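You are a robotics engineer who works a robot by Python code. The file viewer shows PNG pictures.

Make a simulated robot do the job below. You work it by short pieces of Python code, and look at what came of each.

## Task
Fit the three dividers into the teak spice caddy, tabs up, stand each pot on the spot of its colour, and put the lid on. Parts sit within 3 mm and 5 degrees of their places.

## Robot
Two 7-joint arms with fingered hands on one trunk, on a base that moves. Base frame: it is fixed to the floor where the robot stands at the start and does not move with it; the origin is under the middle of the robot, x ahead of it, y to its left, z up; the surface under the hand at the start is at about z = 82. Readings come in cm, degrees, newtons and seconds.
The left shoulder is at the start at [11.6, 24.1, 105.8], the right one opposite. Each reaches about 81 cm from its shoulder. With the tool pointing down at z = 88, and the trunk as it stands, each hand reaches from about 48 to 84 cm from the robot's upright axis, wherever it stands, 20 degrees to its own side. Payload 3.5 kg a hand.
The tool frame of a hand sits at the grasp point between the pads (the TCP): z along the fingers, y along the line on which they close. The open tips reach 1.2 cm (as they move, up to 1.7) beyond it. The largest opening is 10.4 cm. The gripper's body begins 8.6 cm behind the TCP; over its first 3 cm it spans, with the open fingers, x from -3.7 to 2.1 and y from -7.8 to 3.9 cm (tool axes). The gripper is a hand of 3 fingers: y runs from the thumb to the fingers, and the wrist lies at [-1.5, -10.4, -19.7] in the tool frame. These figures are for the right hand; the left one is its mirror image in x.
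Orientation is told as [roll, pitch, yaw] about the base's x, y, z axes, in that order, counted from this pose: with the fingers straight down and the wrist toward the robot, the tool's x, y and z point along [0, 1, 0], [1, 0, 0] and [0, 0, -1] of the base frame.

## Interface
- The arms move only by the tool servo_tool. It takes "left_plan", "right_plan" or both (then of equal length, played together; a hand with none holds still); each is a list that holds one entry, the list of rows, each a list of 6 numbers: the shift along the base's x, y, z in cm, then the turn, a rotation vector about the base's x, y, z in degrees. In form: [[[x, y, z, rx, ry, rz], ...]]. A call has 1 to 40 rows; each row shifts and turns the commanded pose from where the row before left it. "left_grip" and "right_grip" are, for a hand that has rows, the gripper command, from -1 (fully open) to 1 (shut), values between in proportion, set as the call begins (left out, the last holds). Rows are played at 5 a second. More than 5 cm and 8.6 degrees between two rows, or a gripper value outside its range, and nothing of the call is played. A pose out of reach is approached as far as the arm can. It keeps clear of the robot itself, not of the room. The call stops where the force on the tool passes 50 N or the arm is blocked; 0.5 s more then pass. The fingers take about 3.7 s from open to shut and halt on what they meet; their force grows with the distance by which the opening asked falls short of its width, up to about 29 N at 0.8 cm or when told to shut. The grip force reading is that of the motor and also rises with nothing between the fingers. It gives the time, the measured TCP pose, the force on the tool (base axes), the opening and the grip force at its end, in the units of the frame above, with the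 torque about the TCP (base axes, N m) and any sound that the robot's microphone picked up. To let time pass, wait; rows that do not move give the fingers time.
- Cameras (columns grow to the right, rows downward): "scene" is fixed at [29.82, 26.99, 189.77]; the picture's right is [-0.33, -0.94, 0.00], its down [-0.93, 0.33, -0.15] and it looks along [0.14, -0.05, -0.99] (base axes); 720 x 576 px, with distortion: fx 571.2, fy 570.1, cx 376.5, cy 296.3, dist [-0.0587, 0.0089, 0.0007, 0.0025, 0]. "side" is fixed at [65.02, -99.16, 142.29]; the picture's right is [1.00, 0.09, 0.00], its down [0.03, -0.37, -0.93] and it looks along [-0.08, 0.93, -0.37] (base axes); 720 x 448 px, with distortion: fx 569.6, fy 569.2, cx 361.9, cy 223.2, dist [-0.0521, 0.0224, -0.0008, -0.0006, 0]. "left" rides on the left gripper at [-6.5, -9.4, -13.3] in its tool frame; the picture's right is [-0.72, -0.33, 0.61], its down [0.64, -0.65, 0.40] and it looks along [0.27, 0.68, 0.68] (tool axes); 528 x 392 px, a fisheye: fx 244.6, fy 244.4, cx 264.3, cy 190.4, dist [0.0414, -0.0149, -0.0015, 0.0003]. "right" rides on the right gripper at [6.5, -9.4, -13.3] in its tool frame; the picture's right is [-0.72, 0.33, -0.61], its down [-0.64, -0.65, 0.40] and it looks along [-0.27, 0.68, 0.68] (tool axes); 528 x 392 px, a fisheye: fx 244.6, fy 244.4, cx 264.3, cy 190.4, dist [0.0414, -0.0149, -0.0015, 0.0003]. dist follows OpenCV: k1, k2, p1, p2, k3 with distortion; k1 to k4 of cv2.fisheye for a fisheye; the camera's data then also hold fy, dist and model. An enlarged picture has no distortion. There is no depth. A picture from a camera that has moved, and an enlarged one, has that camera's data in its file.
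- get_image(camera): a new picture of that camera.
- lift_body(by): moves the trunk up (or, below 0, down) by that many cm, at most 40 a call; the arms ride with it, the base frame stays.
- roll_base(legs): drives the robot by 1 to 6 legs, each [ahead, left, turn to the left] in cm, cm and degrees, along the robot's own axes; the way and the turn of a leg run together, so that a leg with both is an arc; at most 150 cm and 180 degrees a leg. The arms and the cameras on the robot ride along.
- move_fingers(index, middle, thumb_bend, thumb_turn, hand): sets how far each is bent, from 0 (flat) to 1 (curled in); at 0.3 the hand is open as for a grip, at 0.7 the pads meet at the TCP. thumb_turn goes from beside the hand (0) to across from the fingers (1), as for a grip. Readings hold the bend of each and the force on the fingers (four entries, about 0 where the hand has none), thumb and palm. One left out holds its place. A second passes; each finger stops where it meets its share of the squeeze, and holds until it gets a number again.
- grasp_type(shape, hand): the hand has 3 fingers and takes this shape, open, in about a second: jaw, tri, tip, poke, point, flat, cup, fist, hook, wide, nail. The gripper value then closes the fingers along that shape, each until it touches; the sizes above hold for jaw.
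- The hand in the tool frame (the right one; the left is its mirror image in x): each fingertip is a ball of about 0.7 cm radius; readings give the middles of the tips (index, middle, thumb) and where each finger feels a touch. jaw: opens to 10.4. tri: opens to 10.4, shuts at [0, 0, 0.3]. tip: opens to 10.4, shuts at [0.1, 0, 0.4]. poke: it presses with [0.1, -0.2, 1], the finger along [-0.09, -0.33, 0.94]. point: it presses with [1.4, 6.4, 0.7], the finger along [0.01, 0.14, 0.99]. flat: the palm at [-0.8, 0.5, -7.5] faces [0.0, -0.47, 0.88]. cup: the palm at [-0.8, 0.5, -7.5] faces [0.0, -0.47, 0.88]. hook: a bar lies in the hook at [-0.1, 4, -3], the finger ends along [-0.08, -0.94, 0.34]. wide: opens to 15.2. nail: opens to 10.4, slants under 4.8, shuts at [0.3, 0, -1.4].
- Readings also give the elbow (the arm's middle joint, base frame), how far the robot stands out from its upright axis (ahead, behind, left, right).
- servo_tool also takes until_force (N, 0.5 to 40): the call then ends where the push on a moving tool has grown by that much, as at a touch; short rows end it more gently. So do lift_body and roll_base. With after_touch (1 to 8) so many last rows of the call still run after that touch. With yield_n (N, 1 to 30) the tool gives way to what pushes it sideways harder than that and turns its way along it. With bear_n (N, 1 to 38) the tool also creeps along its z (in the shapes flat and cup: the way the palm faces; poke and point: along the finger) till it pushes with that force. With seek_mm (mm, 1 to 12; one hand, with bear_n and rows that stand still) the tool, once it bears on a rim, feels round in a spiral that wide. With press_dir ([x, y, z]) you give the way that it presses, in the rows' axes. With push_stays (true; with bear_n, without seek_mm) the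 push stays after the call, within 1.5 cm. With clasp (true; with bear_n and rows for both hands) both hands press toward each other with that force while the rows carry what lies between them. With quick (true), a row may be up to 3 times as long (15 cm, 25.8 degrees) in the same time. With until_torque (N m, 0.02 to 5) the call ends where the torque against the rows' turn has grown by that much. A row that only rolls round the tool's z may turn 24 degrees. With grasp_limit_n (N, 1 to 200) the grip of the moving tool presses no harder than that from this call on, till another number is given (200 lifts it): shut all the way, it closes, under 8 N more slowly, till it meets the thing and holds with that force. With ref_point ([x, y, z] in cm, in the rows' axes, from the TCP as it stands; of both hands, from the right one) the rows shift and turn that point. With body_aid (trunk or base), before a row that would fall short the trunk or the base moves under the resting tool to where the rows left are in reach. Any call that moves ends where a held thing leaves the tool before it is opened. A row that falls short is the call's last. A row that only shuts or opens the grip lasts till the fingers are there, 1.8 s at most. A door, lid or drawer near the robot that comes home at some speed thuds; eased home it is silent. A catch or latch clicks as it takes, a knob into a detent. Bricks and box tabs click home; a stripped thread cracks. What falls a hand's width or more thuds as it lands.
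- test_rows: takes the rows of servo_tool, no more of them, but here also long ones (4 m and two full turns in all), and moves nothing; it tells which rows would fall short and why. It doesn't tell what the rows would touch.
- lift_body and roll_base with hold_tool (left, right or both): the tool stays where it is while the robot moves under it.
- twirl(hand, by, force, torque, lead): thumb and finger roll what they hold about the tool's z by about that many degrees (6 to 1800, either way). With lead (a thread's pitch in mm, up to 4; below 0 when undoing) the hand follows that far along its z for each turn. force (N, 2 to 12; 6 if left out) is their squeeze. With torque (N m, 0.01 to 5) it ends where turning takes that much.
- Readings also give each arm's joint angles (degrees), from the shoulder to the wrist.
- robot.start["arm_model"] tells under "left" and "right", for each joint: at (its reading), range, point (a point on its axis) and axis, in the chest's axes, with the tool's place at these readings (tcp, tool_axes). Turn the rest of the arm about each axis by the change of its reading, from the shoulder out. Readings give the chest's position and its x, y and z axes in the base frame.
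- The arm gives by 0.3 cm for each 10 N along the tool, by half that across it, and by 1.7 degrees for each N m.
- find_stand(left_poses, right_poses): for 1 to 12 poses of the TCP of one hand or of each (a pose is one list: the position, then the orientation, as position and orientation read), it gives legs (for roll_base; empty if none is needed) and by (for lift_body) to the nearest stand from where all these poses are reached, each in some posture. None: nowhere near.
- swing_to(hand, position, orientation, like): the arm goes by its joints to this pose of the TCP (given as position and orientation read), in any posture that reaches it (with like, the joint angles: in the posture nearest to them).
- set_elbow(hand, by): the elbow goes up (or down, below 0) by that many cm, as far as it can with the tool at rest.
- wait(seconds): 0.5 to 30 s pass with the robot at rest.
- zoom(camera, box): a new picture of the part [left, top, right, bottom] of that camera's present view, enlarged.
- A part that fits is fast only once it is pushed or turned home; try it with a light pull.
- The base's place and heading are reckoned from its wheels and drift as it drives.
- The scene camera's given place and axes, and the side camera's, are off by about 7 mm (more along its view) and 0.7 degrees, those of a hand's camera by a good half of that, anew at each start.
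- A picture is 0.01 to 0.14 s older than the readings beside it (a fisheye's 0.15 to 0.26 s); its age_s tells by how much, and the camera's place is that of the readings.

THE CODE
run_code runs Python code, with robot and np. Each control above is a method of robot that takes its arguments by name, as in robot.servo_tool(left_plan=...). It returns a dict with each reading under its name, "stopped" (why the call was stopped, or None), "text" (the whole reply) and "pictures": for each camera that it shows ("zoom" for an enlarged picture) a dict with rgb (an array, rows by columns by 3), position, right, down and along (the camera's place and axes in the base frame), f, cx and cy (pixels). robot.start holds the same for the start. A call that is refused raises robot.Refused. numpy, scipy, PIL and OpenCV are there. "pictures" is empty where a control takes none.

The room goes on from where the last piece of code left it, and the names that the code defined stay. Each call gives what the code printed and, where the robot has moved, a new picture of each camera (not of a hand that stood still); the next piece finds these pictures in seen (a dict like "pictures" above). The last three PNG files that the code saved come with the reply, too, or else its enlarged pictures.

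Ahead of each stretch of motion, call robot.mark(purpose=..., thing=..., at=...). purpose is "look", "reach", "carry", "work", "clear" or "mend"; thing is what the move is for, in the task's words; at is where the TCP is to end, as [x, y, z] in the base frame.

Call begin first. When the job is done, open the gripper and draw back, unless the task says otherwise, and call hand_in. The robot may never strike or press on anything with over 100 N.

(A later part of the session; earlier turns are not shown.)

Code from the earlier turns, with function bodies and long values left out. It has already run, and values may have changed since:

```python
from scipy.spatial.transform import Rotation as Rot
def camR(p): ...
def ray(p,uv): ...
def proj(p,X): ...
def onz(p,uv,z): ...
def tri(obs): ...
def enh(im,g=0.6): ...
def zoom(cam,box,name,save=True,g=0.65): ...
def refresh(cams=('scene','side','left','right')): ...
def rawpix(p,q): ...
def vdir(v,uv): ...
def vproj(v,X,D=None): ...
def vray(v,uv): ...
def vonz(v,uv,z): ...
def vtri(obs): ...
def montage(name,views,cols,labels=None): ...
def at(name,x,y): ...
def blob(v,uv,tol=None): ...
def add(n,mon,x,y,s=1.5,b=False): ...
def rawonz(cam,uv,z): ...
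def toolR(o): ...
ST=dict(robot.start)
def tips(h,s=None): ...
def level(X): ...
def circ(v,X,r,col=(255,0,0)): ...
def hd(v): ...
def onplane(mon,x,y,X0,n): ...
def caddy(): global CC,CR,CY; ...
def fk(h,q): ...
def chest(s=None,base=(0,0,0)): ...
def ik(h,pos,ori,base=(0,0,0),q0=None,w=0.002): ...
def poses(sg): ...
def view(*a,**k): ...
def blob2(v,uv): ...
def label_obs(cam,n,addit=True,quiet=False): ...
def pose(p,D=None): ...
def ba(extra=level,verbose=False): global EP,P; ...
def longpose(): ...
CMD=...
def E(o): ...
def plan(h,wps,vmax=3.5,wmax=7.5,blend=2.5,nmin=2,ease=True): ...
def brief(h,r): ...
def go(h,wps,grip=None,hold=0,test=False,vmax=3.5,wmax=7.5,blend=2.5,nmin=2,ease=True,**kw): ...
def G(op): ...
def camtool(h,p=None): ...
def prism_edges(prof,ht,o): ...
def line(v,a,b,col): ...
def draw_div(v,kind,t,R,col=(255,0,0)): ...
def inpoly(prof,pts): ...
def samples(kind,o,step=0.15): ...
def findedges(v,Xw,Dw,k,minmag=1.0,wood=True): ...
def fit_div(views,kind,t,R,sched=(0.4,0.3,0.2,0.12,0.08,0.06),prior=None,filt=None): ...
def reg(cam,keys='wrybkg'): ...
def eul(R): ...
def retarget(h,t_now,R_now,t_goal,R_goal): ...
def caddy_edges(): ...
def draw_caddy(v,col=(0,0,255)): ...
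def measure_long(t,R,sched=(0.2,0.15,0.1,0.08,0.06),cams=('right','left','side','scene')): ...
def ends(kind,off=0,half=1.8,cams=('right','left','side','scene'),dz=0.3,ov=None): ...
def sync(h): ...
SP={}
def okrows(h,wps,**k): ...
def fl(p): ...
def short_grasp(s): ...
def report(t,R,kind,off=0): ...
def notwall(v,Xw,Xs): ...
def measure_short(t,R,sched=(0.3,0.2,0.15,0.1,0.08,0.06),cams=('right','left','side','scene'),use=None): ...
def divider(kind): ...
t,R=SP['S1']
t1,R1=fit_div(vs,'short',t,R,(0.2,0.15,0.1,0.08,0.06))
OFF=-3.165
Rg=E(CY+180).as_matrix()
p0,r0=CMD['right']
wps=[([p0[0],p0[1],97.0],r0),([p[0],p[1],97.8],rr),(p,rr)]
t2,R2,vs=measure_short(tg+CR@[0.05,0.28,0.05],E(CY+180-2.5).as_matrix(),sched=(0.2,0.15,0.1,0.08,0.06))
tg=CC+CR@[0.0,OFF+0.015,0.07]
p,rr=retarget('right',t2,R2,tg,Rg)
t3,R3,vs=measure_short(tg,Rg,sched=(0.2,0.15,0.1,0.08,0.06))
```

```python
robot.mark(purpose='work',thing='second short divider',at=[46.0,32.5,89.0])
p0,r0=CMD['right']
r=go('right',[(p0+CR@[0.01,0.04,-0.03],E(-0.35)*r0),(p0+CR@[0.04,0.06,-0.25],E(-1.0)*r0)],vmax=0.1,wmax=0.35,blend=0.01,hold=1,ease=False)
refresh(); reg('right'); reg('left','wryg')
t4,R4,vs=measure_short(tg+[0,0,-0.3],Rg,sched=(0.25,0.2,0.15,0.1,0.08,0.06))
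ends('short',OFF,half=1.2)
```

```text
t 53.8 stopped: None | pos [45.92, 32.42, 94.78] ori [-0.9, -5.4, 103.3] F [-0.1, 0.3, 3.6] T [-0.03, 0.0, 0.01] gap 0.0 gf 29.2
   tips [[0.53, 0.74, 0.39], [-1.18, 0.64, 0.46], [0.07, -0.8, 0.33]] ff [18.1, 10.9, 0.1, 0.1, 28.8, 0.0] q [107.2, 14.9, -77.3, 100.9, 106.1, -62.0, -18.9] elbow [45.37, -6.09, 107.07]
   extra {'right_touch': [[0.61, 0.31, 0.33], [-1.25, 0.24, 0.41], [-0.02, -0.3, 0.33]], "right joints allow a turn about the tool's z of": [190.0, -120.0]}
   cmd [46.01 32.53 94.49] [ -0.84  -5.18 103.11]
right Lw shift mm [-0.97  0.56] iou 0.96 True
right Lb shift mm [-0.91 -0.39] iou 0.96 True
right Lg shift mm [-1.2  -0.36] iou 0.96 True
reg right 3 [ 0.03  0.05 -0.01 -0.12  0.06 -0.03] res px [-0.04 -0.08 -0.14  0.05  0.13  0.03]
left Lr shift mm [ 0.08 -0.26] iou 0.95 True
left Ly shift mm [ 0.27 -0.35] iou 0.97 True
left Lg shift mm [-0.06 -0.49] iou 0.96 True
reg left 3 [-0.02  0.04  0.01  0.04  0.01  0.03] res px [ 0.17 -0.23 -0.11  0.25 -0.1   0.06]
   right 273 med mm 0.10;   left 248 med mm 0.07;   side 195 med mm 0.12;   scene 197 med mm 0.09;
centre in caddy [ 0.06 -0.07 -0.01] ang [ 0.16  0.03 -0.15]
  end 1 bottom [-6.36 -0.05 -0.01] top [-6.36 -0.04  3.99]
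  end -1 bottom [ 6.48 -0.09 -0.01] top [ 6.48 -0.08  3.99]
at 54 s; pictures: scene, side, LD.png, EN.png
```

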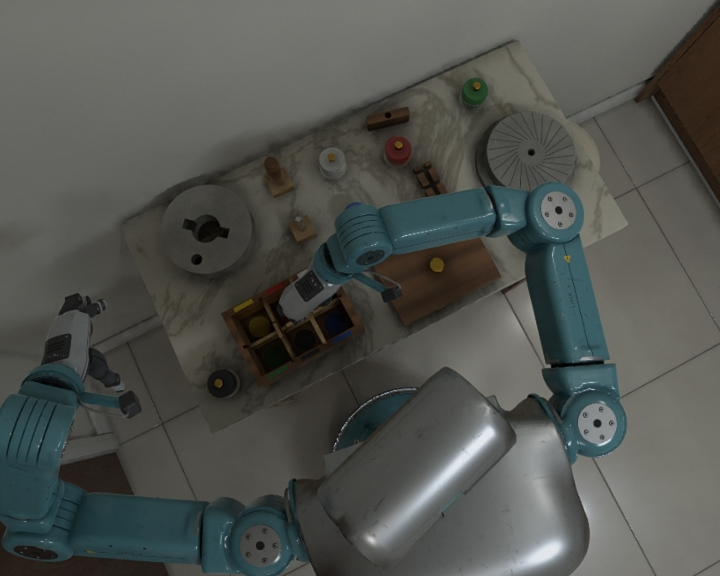

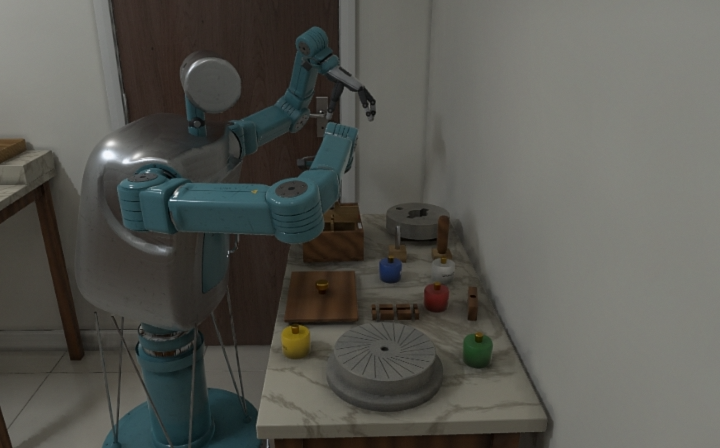

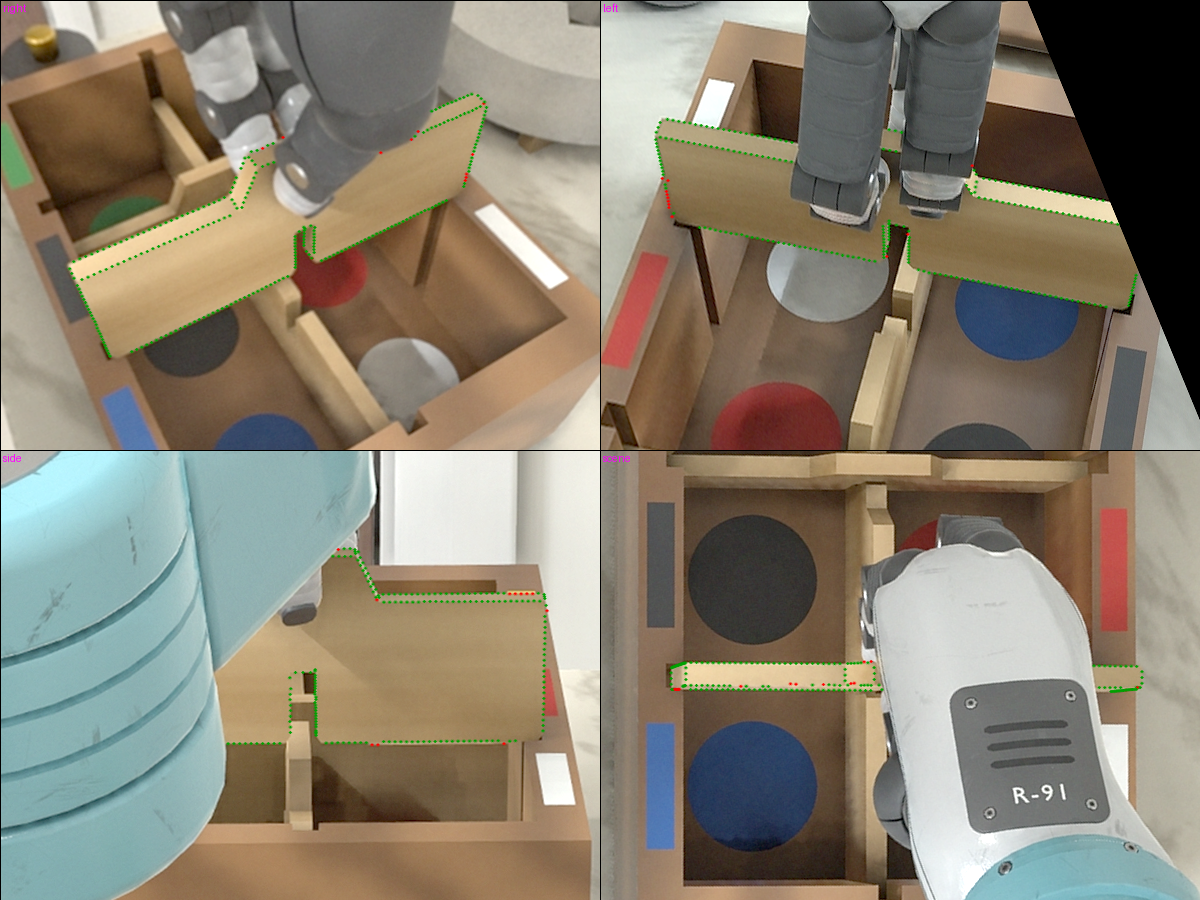

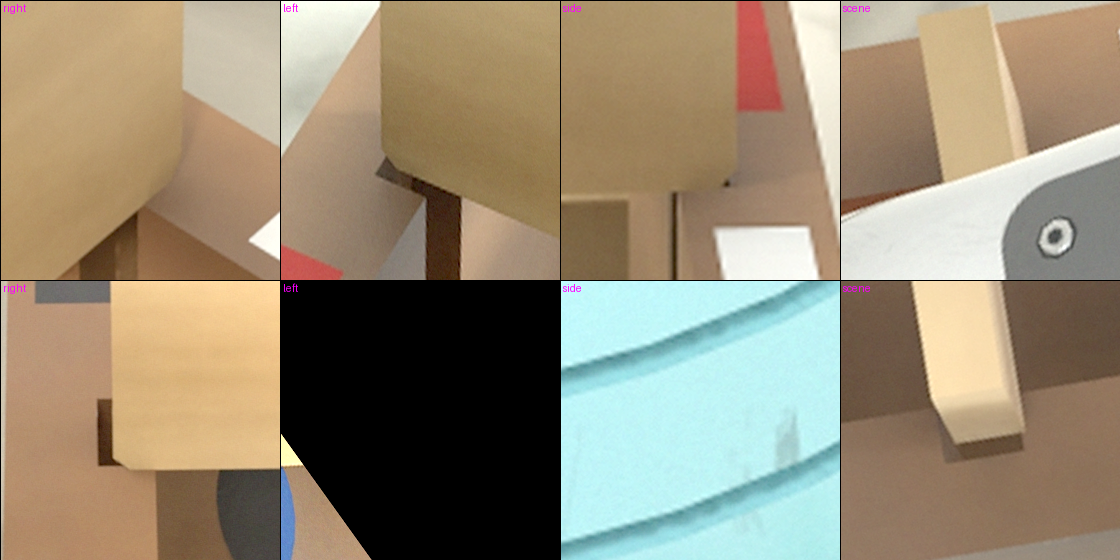

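```python
p0,r0=CMD['right']
r=go('right',[(p0+CR@[-0.02,0.04,0.1],r0),(p0+CR@[-0.04,0.19,0.1],E(0.15)*r0)],vmax=0.08,wmax=0.35,blend=0.01,hold=1,ease=False)
refresh(); reg('right'); reg('left','wryg')
t4,R4,vs=measure_short(tg+[0,0,-0.2],Rg,sched=(0.25,0.2,0.15,0.1,0.08,0.06))
ends('short',OFF,half=1.2)
```

```text
t 55.1 stopped: None | pos [45.94, 32.75, 94.76] ori [-0.8, -5.0, 103.3] F [-1.1, -0.1, -0.4] T [-0.04, 0.0, 0.01] gap 0.0 gf 29.1
   tips [[0.53, 0.74, 0.39], [-1.18, 0.64, 0.46], [0.07, -0.8, 0.33]] ff [17.8, 10.6, 0.0, 0.0, 28.6, 0.0] q [107.3, 14.4, -77.4, 100.5, 106.0, -62.0, -18.8] elbow [45.43, -5.98, 107.13]
   extra {'right_touch': [[0.63, 0.33, 0.31], [-1.26, 0.29, 0.34], [-0.02, -0.28, 0.32]], "right joints allow a turn about the tool's z of": [190.0, -110.0]}
   cmd [45.94 32.71 94.59] [ -0.84  -5.18 103.26]
right Lw shift mm [-1.5  1.9] iou 0.96 True
right Lb shift mm [-1.69  0.11] iou 0.96 True
right Lg shift mm [-2.26  0.6 ] iou 0.96 True
reg right 3 [ 0.13  0.03 -0.06 -0.19  0.18 -0.01] res px [-0.02 -0.13 -0.25  0.07  0.21  0.02]
left Lr shift mm [-0.15 -0.17] iou 0.95 True
left Ly shift mm [ 0.05 -0.32] iou 0.98 True
left Lg shift mm [-0.22 -0.35] iou 0.97 True
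reg left 3 [-0.02  0.04 -0.01  0.05  0.02  0.03] res px [ 0.16 -0.26 -0.1   0.25 -0.09  0.08]
   right 273 med mm 0.10;   left 247 med mm 0.04;   side 191 med mm 0.27;   scene 173 med mm 0.34;
centre in caddy [ 0.07 -0.06 -0.01] ang [ 2.21  0.03 -0.2 ]
  end 1 bottom [-6.35 -0.03 -0.02] top [-6.35  0.12  3.98]
  end -1 bottom [ 6.49 -0.08 -0.01] top [6.49 0.08 3.99]
at 55 s; pictures: scene, side, LD.png, EN.png
```

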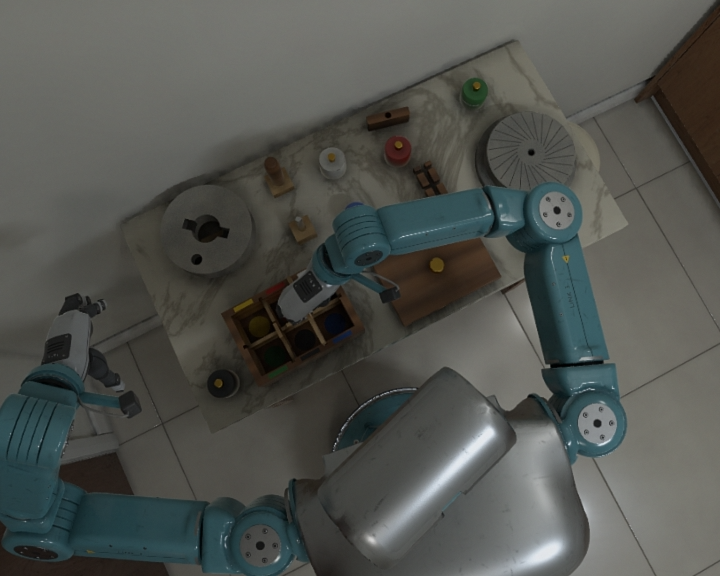

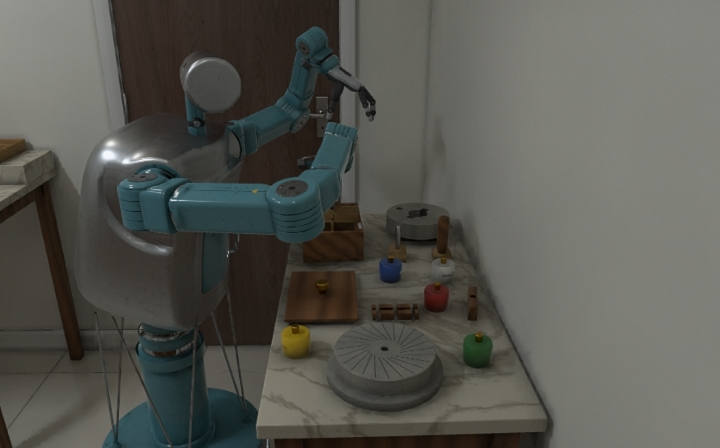

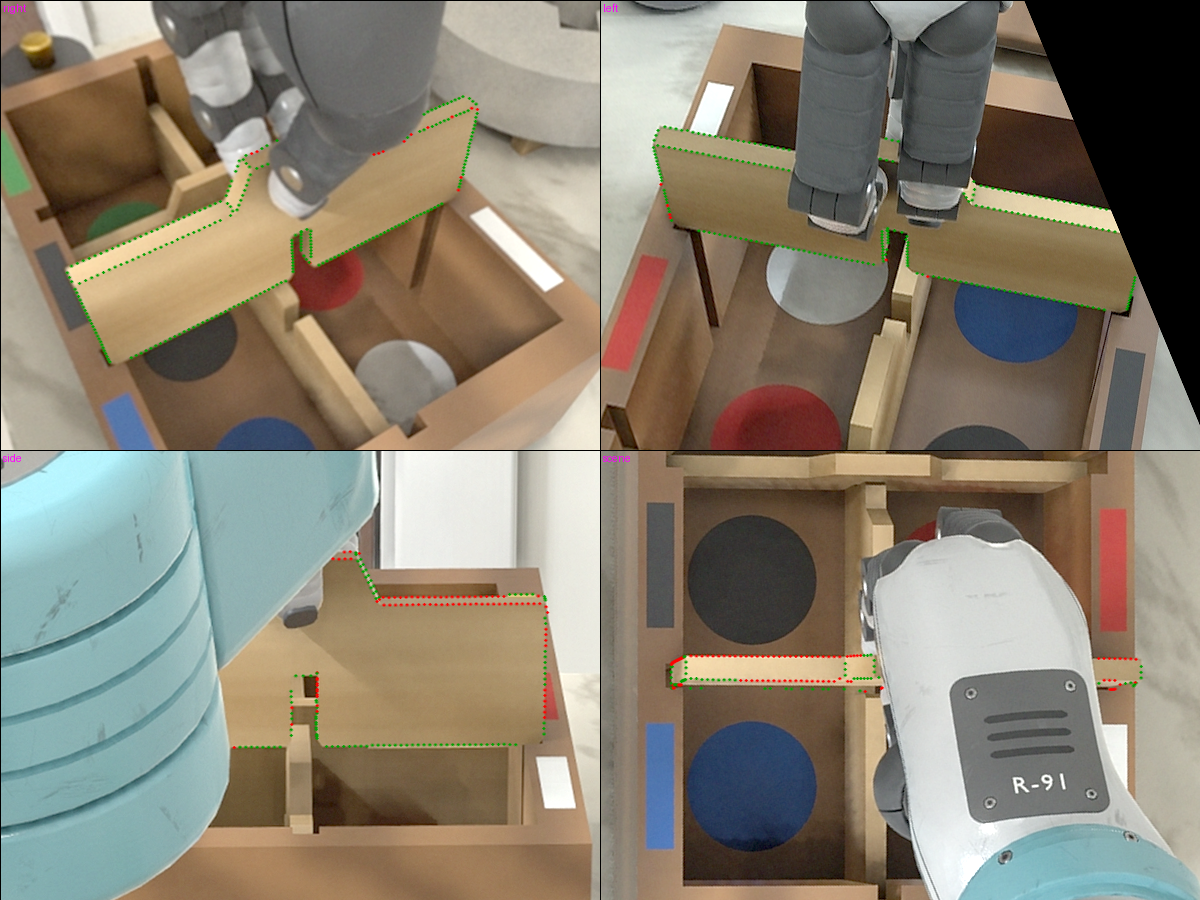

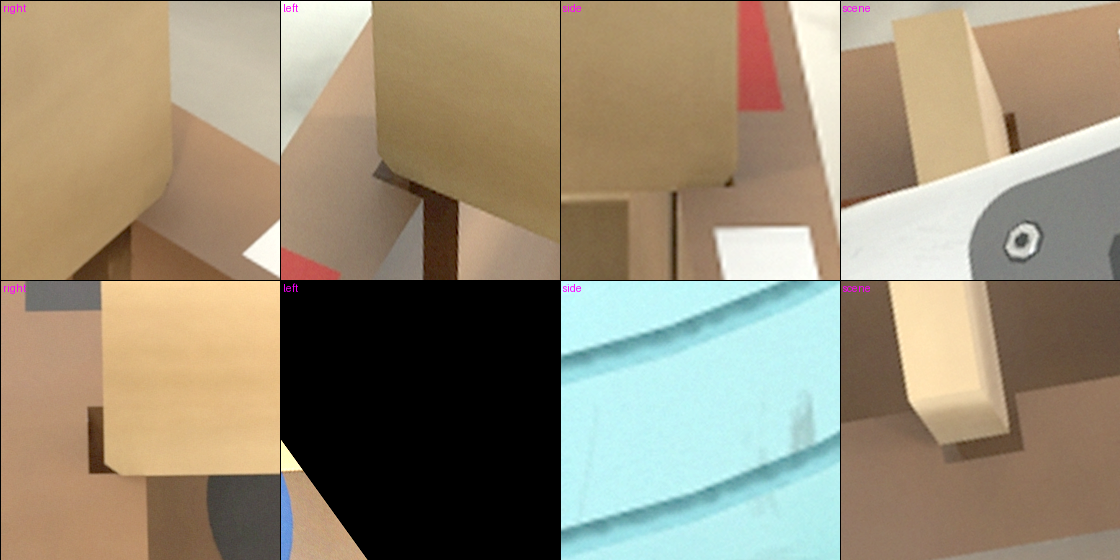

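```python
p0,r0=CMD['right']
tilt=Rot.from_rotvec(np.radians(3.2)*CR[:,1])   # far end down
r1=tilt*E(0.45)*r0
r=go('right',[(p0+CR@[0.08,-0.02,0.27],r1),(p0+CR@[0.08,-0.24,0.25],r1)],vmax=0.09,wmax=1.5,blend=0.01,hold=2,ease=False)
refresh(); reg('right'); reg('left','wryg')
t4,R4,vs=measure_short(tg+CR@[-0.1,0,0],E([0,-2.2,CY+180]).as_matrix(),sched=(0.25,0.2,0.15,0.1,0.08,0.06))
ends('short',OFF,half=1.2)
```

```text
t 56.7 stopped: None | pos [45.97, 32.48, 95.07] ori [2.1, -5.5, 103.5] F [0.5, -0.4, -0.3] T [-0.01, -0.04, -0.02] gap 0.0 gf 29.5
   tips [[0.53, 0.74, 0.39], [-1.18, 0.64, 0.46], [-0.14, -0.81, 0.38]] ff [17.5, 10.8, 0.1, 0.0, 28.2, 0.1] q [106.6, 13.8, -76.3, 97.8, 109.0, -64.1, -20.5] elbow [45.43, -5.66, 107.3]
   extra {'left_mean force': [-0.03, -0.08, -0.1], 'right_mean force': [-0.19, -0.12, -0.28], 'right_touch': [[0.55, 0.32, 0.36], [-1.18, 0.22, 0.39], [-0.12, -0.29, 0.31]], "right joints allow a turn about the tool's z of": [190.0, -100.0]}
   cmd [46.06 32.49 94.84] [  2.36  -5.41 103.41]
right Lw shift mm [-0.68  0.18] iou 0.95 True
right Lb shift mm [-0.61 -0.18] iou 0.98 True
right Lg shift mm [-1.09 -0.32] iou 0.96 True
reg right 3 [ 0.01  0.02  0.03 -0.15  0.08  0.07] res px [-0.01 -0.02 -0.16 -0.03  0.17  0.05]
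left Lr shift mm [ 0.1  -0.32] iou 0.95 True
left Ly shift mm [ 0.27 -0.38] iou 0.97 True
left Lg shift mm [-0.09 -0.52] iou 0.96 True
reg left 3 [-0.02  0.04  0.01  0.03  0.    0.03] res px [ 0.13 -0.2  -0.07  0.2  -0.08  0.06]
   right 302 med mm 0.12;   left 240 med mm 0.16;   side 182 med mm 0.09;   scene 207 med mm 0.09;
centre in caddy [-0.11 -0.04  0.18] ang [ 0.8  -3.1   0.68]
  end 1 bottom [-6.52 -0.11  0.53] top [-6.3  -0.06  4.52]
  end -1 bottom [ 6.3   0.04 -0.17] top [6.52 0.1  3.83]
at 57 s; pictures: scene, right, side, LD.png, EN.png
```

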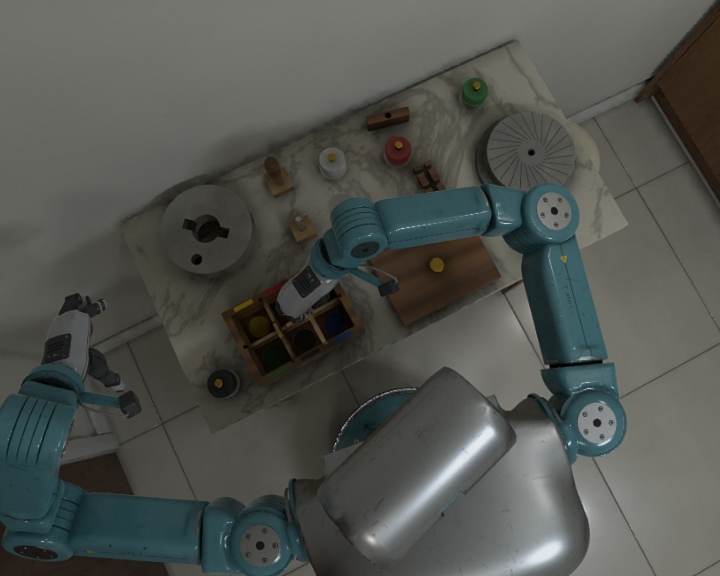

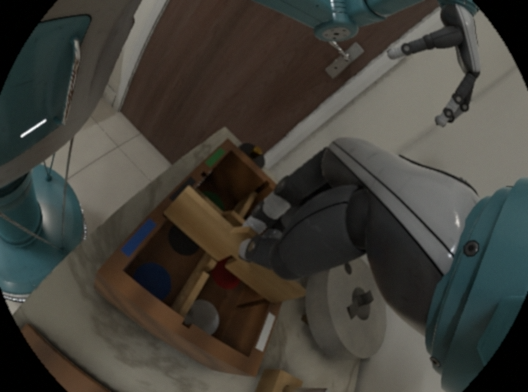

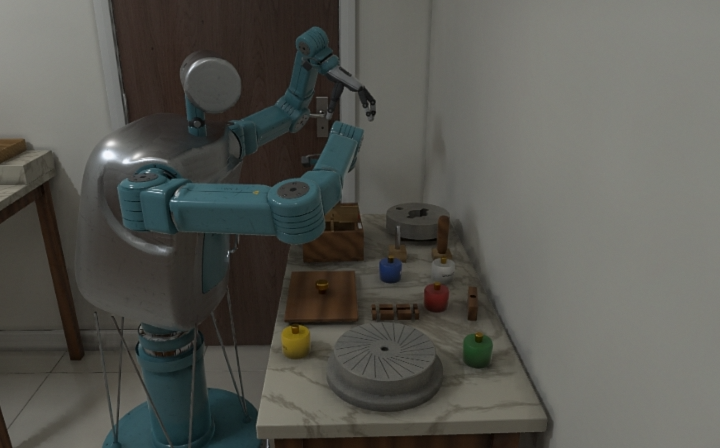

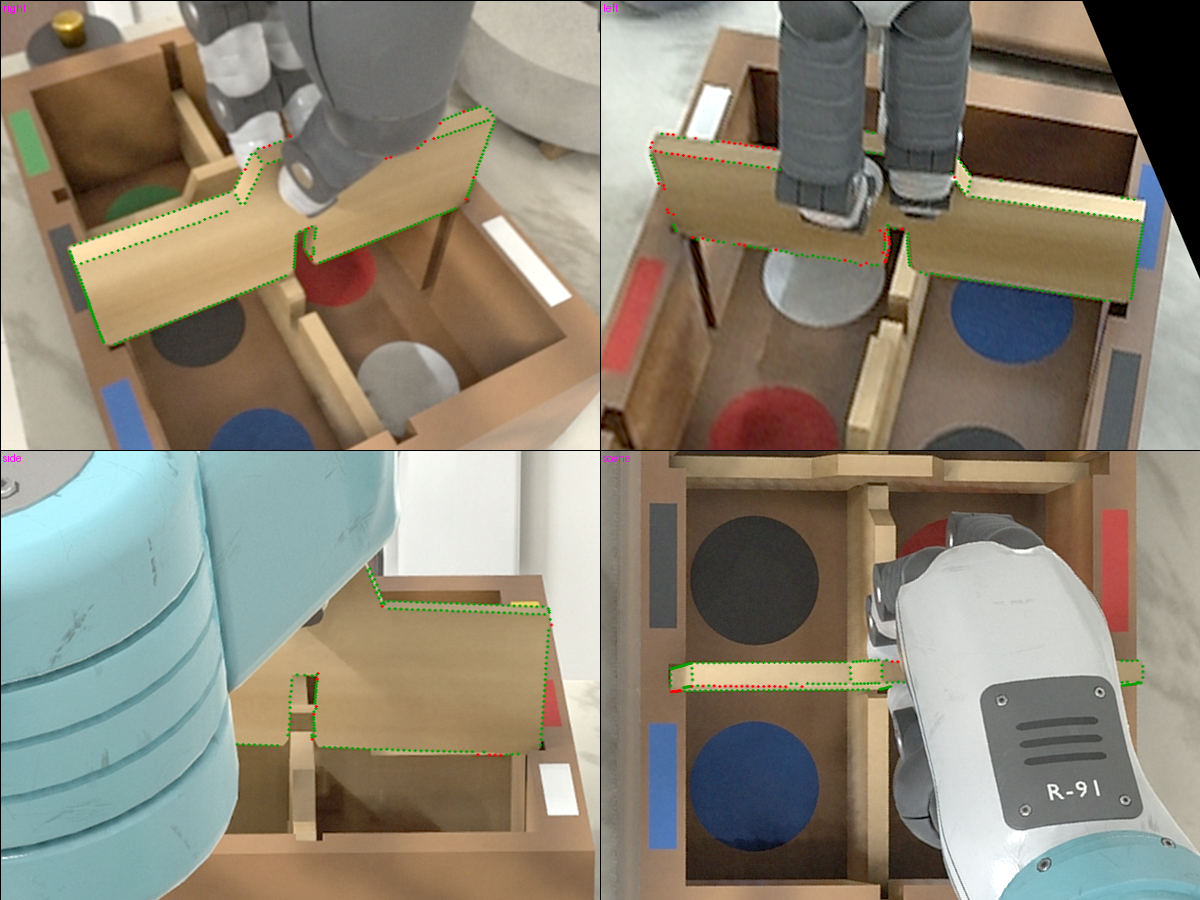

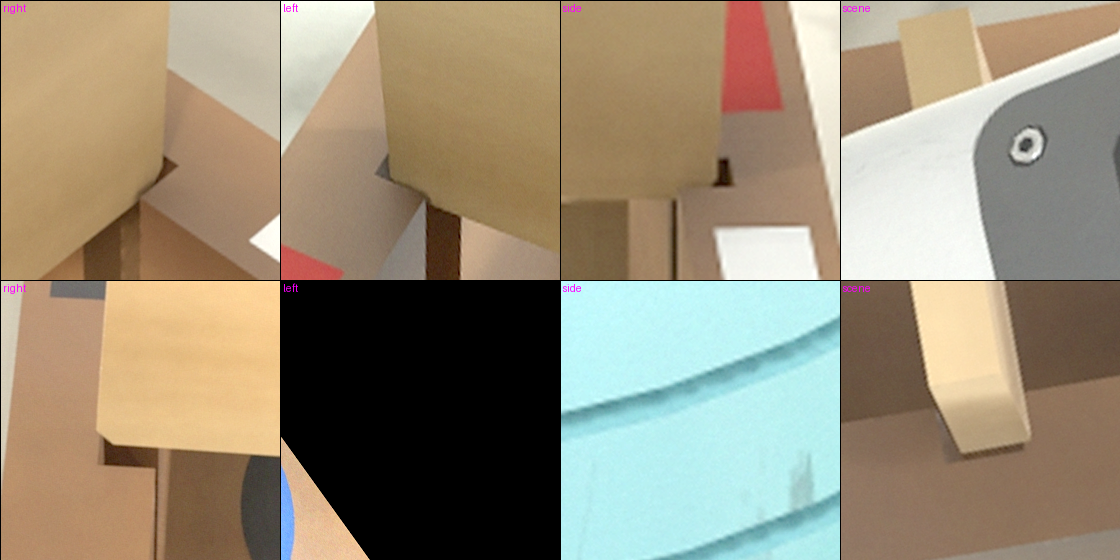

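```python
p1,r1=retarget('right',t4,R4,CC+CR@[-0.01,OFF-0.0,-0.3],E([0.3,-0.3,CY+180+0.3]).as_matrix())
r=go('right',[(p1,r1),(p1+CR@[0,0.03,0],E(-0.9)*r1)],vmax=0.15,wmax=0.7,blend=0.02,hold=2,ease=False)
refresh(); reg('right'); reg('left','wryg')
t5,R5,vs=measure_short(CC+CR@[-0.05,OFF,-0.3],E([0,-1.2,CY+180]).as_matrix(),sched=(0.25,0.2,0.15,0.1,0.08,0.06))
ends('short',OFF,half=1.2)
```

```text
t 58.6 stopped: None | pos [45.95, 32.5, 94.57] ori [-0.5, -5.8, 102.3] F [-0.1, -0.4, 1.8] T [0.02, 0.08, 0.03] gap 0.0 gf 29.2
   tips [[0.53, 0.74, 0.39], [-1.2, 0.65, 0.43], [-0.14, -0.81, 0.38]] ff [17.6, 10.5, 0.1, 0.0, 28.1, 0.1] q [107.1, 15.5, -78.0, 101.4, 106.0, -60.7, -18.3] elbow [45.11, -6.16, 107.32]
   extra {'left_mean force': [0.04, -0.05, -0.29], 'right_mean force': [0.44, 0.28, 1.61], 'right_touch': [[0.49, 0.33, 0.3], [-1.18, 0.18, 0.41], [0.0, -0.32, 0.39]], "right joints allow a turn about the tool's z of": [190.0, -120.0]}
   cmd [45.92 32.49 94.35] [ -0.48  -5.74 102.39]
right Lw shift mm [-0.84 -0.47] iou 0.96 True
right Lb shift mm [-0.3  -0.65] iou 0.96 True
right Lg shift mm [-0.85 -0.81] iou 0.97 True
reg right 3 [-0.04  0.05  0.02 -0.15  0.07  0.09] res px [-0.09 -0.01 -0.22  0.11  0.26 -0.01]
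left Lr shift mm [ 0.09 -0.28] iou 0.94 True
left Ly shift mm [ 0.32 -0.37] iou 0.97 True
left Lg shift mm [-0.01 -0.57] iou 0.97 True
reg left 3 [-0.02  0.04  0.02  0.05  0.01  0.04] res px [ 0.23 -0.28 -0.14  0.31 -0.14  0.07]
   right 300 med mm 0.13;   left 239 med mm 0.06;   side 194 med mm 0.08;   scene 210 med mm 0.08;
centre in caddy [-0.22 -0.07 -0.37] ang [ 0.4  -3.62  0.27]
  end 1 bottom [-6.63 -0.1   0.04] top [-6.38 -0.07  4.03]
  end -1 bottom [ 6.18 -0.04 -0.78] top [ 6.44 -0.01  3.22]
at 59 s; pictures: scene, right, side, LD.png, EN.png
```

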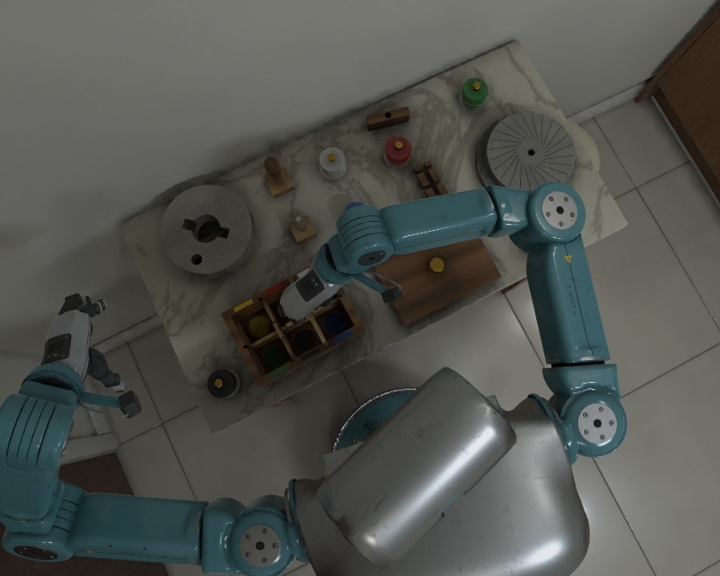

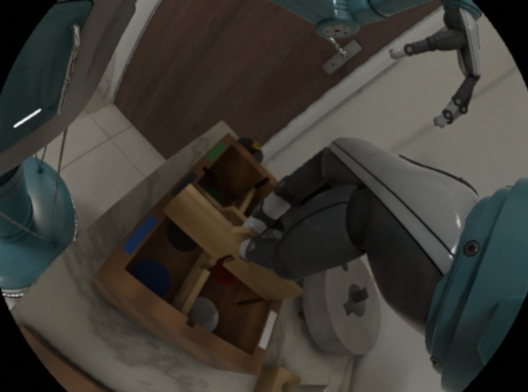

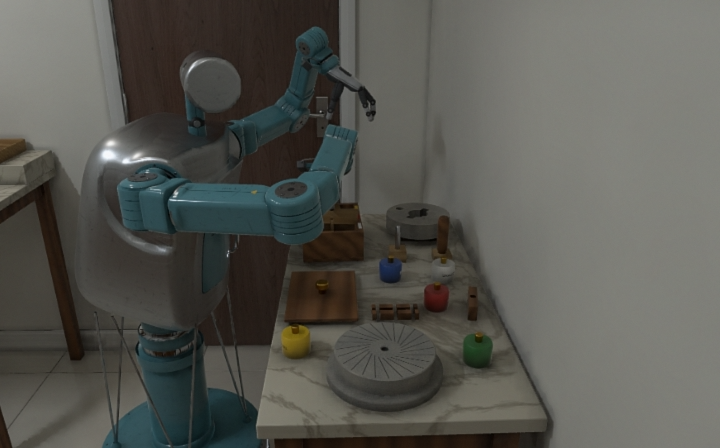

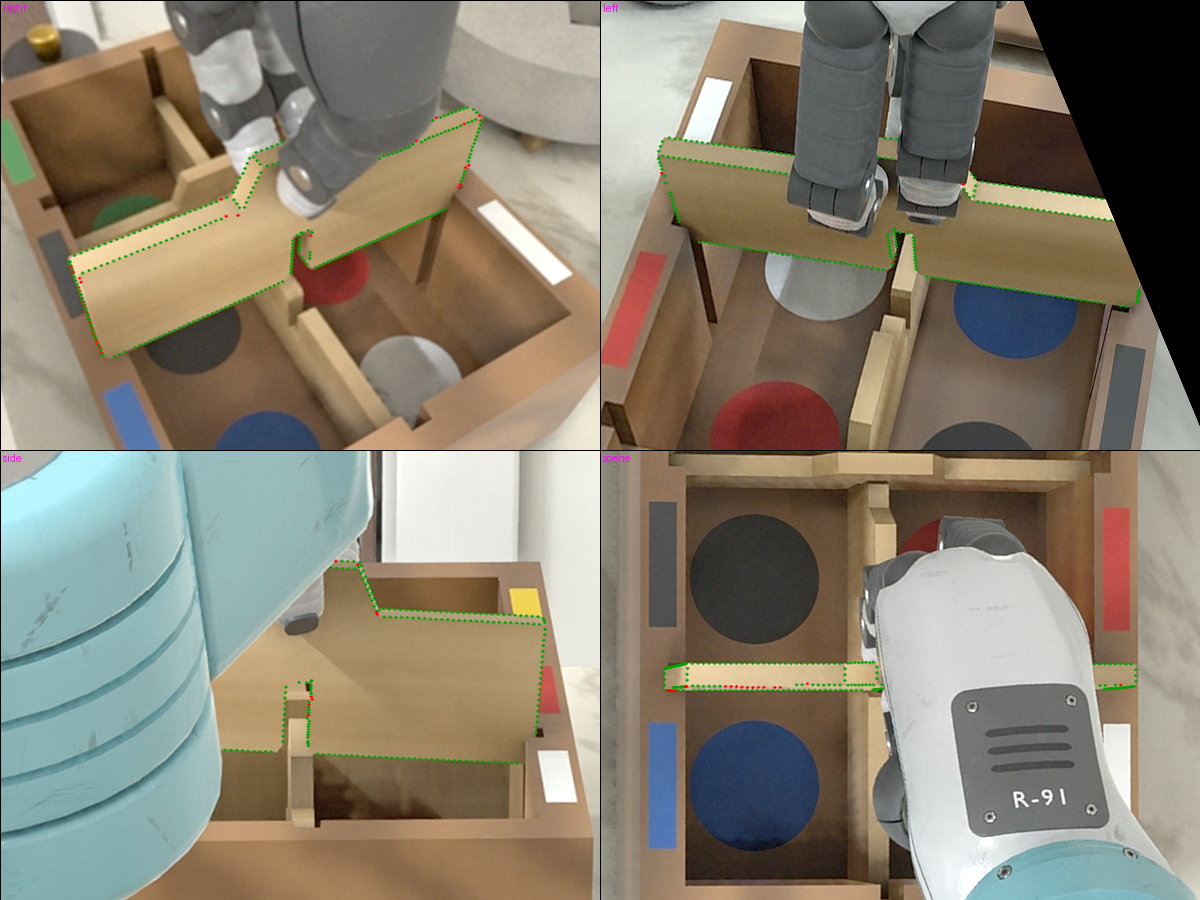

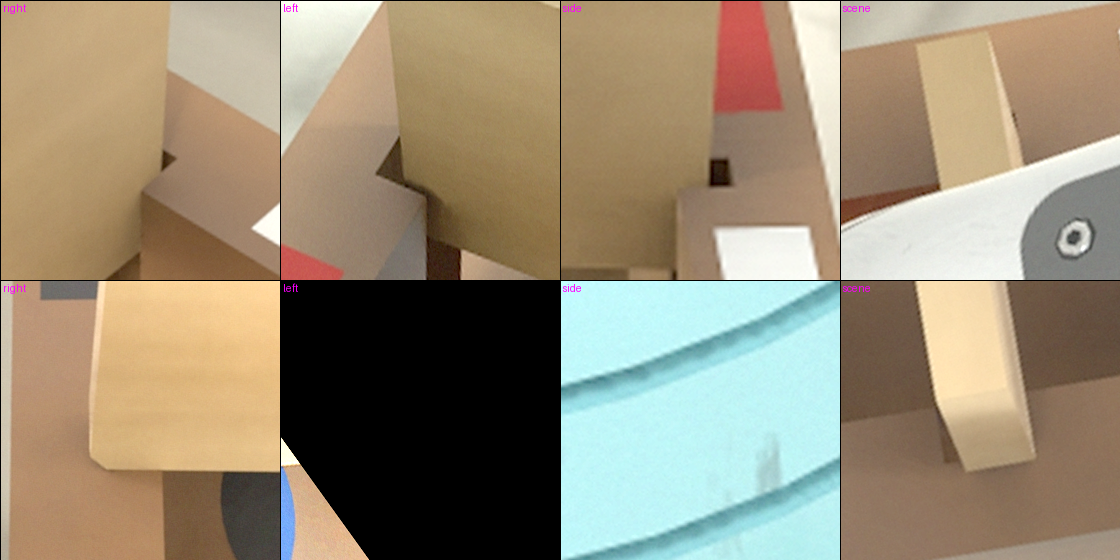

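```python
p0,r0=CMD['right']
r=go('right',[(p0+CR@[0.14,0.03,0.1],E(-0.2)*r0),(p0+CR@[0.17,0.13,0.1],E(-1.2)*r0)],vmax=0.15,wmax=0.4,blend=0.02,hold=1,ease=False)
refresh(); reg('right'); reg('left','wryg')
t5,R5,vs=measure_short(CC+CR@[-0.0,OFF,-0.3],E([0,-1.5,CY+180]).as_matrix(),sched=(0.25,0.2,0.15,0.1,0.08,0.06))
ends('short',OFF,half=1.2)
```

```text
t 59.9 stopped: None | pos [45.9, 32.65, 94.47] ori [-0.7, -5.6, 101.1] F [-0.6, -0.1, -0.3] T [-0.05, 0.02, 0.03] gap 0.0 gf 29.2
   tips [[0.53, 0.74, 0.39], [-1.2, 0.65, 0.43], [-0.14, -0.81, 0.38]] ff [16.8, 10.9, 0.0, 0.1, 28.1, 0.1] q [107.7, 15.2, -78.3, 101.6, 105.1, -60.3, -16.4] elbow [45.0, -6.11, 107.51]
   extra {'right_touch': [[0.49, 0.31, 0.31], [-1.17, 0.2, 0.49], [-0.16, -0.27, 0.34]], "right joints allow a turn about the tool's z of": [190.0, -120.0]}
   cmd [46.07 32.65 94.45] [ -0.48  -5.74 101.19]
right Lw shift mm [-0.06  0.82] iou 0.96 True
right Lb shift mm [-0.55  0.55] iou 0.98 True
right Lk shift mm [-0.7   0.45] iou 0.95 True
right Lg shift mm [-0.76  0.6 ] iou 0.95 True
reg right 4 [ 0.05 -0.01  0.02 -0.04  0.1  -0.  ] res px [-0.01 -0.07 -0.17 -0.14  0.1   0.3   0.05 -0.12]
left Lr shift mm [-0.15 -0.31] iou 0.96 True
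left Ly shift mm [ 0.08 -0.45] iou 0.97 True
left Lg shift mm [-0.32 -0.46] iou 0.96 True
reg left 3 [-0.03  0.05 -0.01  0.05  0.02  0.04] res px [ 0.15 -0.26 -0.09  0.24 -0.08  0.08]
   right 298 med mm 0.15;   left 252 med mm 0.05;   side 196 med mm 0.08;   scene 213 med mm 0.07;
centre in caddy [ 0.05  0.02 -0.29] ang [ 1.08 -1.53 -0.47]
  end 1 bottom [-6.37  0.08 -0.12] top [-6.26  0.15  3.88]
  end -1 bottom [ 6.47 -0.03 -0.46] top [6.58 0.05 3.54]
at 60 s; pictures: scene, side, LD.png, EN.png
```

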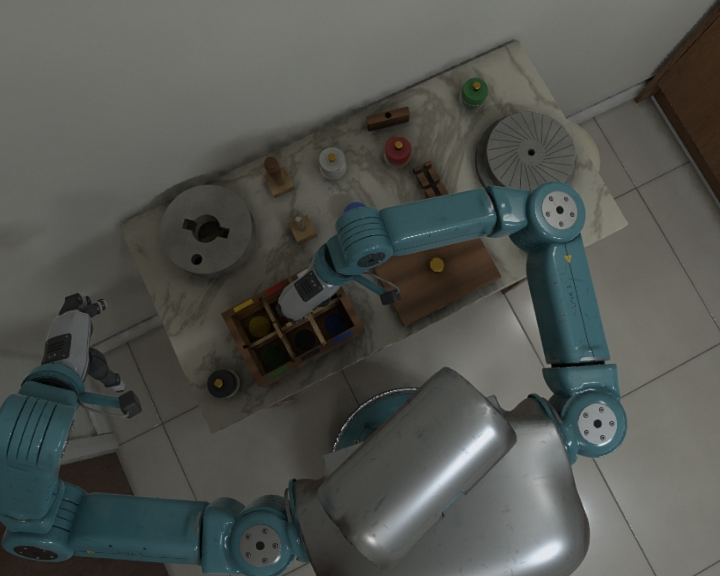

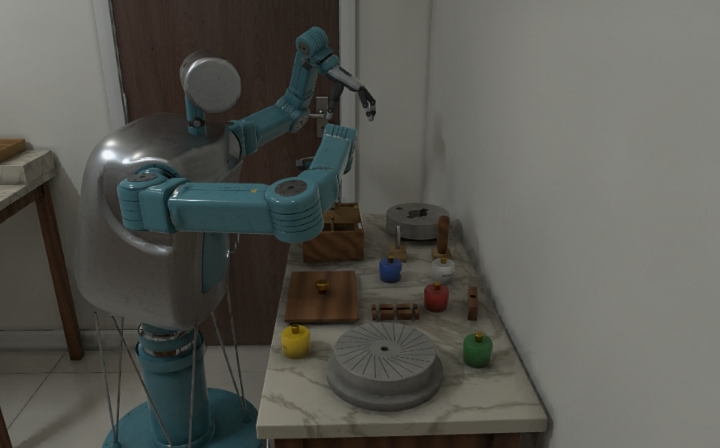

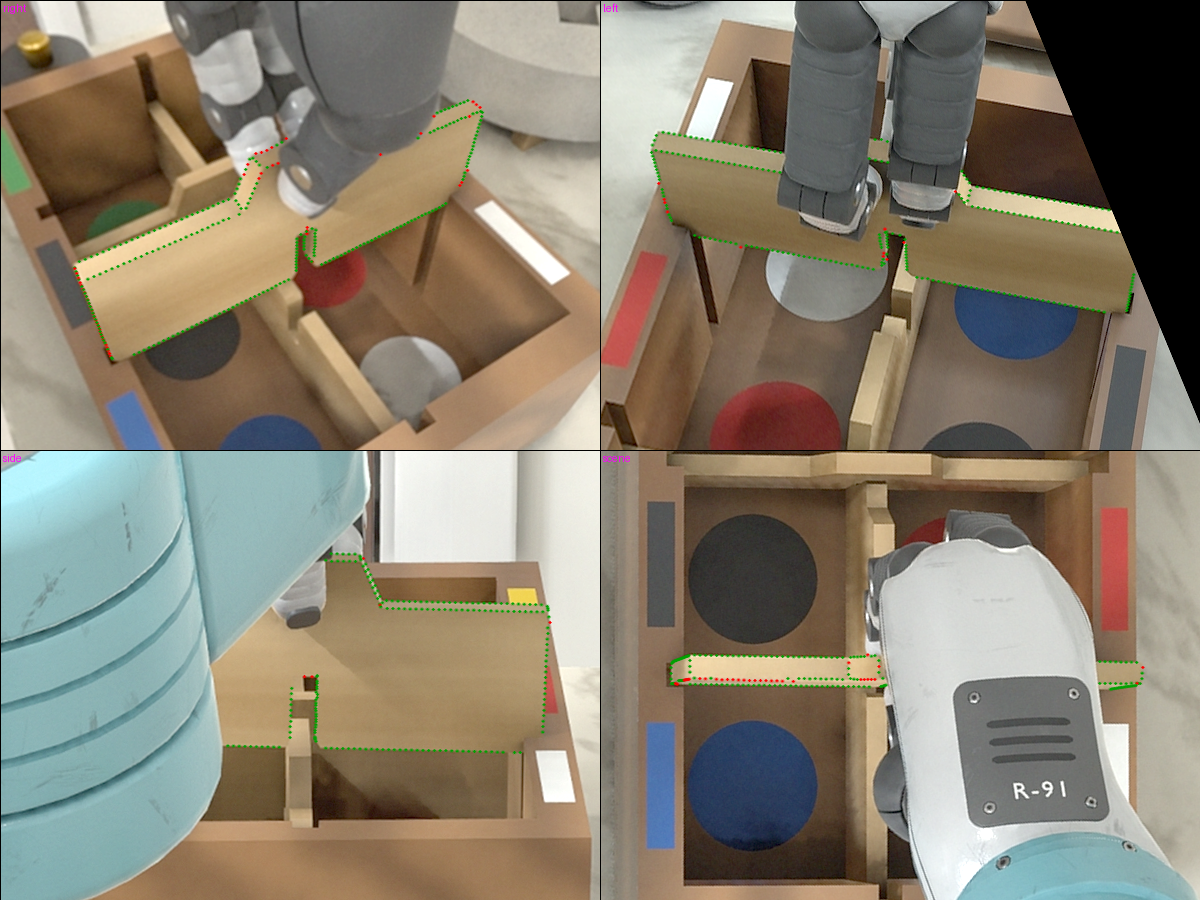

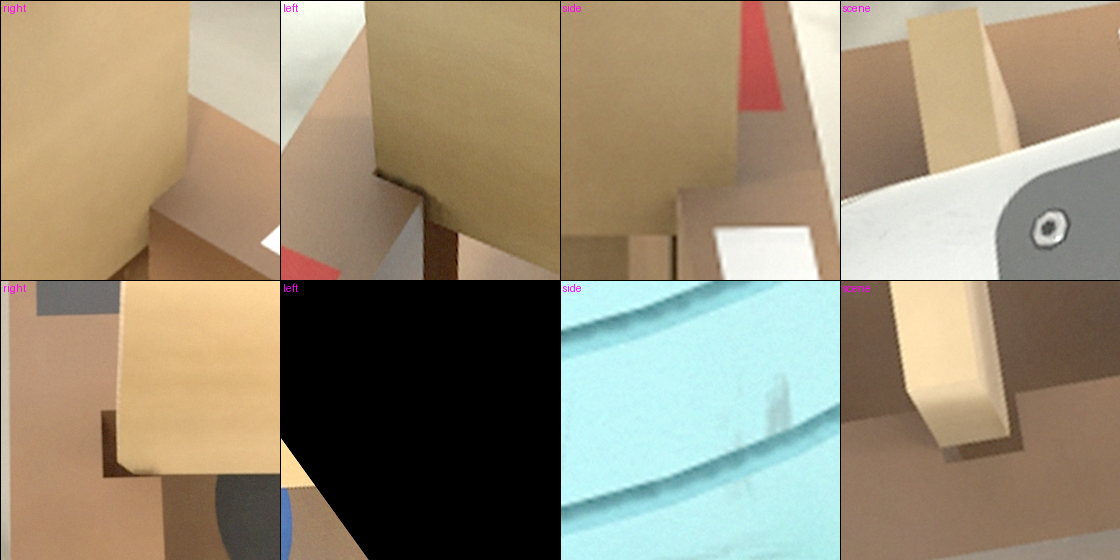

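```python
p1,r1=retarget('right',t5,R5,CC+CR@[0,OFF+0.01,-0.9],E([0.2,-0.4,CY+180+0.2]).as_matrix())
r=go('right',[(p1,r1),(p1+[0,0,-4.8],r1)],vmax=0.5,wmax=1.2,blend=0.1,until_force=4)
if r['stopped']: sync('right')
refresh(); reg('right'); reg('left','wryg')
dz=ST['right_position'][2]-94.55
t6,R6,vs=measure_short(CC+CR@[0,OFF,-0.29+dz],Rg); print(ST['right_bend'])
```

```text
t 62.9 stopped: None | pos [45.82, 32.53, 89.08] ori [-1.6, -6.6, 101.7] F [-0.5, -0.9, -0.3] T [0.01, 0.02, 0.0] gap 0.0 gf 29.6
   tips [[0.53, 0.74, 0.39], [-1.01, 0.7, 0.35], [-0.14, -0.81, 0.38]] ff [17.0, 11.3, 0.0, 0.0, 28.4, 0.0] q [101.2, 17.1, -81.8, 104.9, 98.3, -55.3, -17.7] elbow [44.94, -6.98, 103.8]
   extra {'right_touch': [[0.41, 0.28, 0.31], [-1.09, 0.16, 0.43], [-0.05, -0.31, 0.22]], "right joints allow a turn about the tool's z of": [180.0, -150.0]}
   cmd [45.94 32.54 89.03] [ -1.65  -6.58 101.97]
right Lw shift mm [-0.65  1.2 ] iou 0.96 True
right Lb shift mm [-1.1   0.47] iou 0.97 True
right Lk shift mm [-1.26  0.62] iou 0.96 True
right Lg shift mm [-1.5   0.72] iou 0.95 True
reg right 4 [ 0.08  0.03 -0.   -0.07  0.16  0.02] res px [-0.08 -0.07 -0.11  0.14 -0.08 -0.01  0.23 -0.04]
left Lw shift mm [ 0.18 -0.68] iou 0.97 True
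left Lr shift mm [ 0.12 -0.47] iou 0.96 True
left Ly shift mm [ 0.21 -0.41] iou 0.97 True
left Lg shift mm [-0.17 -0.54] iou 0.96 True
reg left 4 [ 0.02  0.01  0.   -0.02 -0.05  0.06] res px [-0.24  0.22  0.13 -0.24  0.12 -0.1   0.13  0.11]
   right 192 med mm 0.19;   left 182 med mm 0.05;   side 80 med mm 0.12;   scene 112 med mm 0.23;
centre in caddy [ 0.03  0.05 -5.6 ] ang [-0.96  0.61 -0.37]
  end 1 bottom [-6.39  0.09 -5.67] top [-6.43  0.02 -1.67]
  end -1 bottom [ 6.45  0.01 -5.53] top [ 6.41 -0.06 -1.53]
[0.7, 0.7, 0.7, 1.0]
at 63 s; pictures: scene, right, side, LD.png
```

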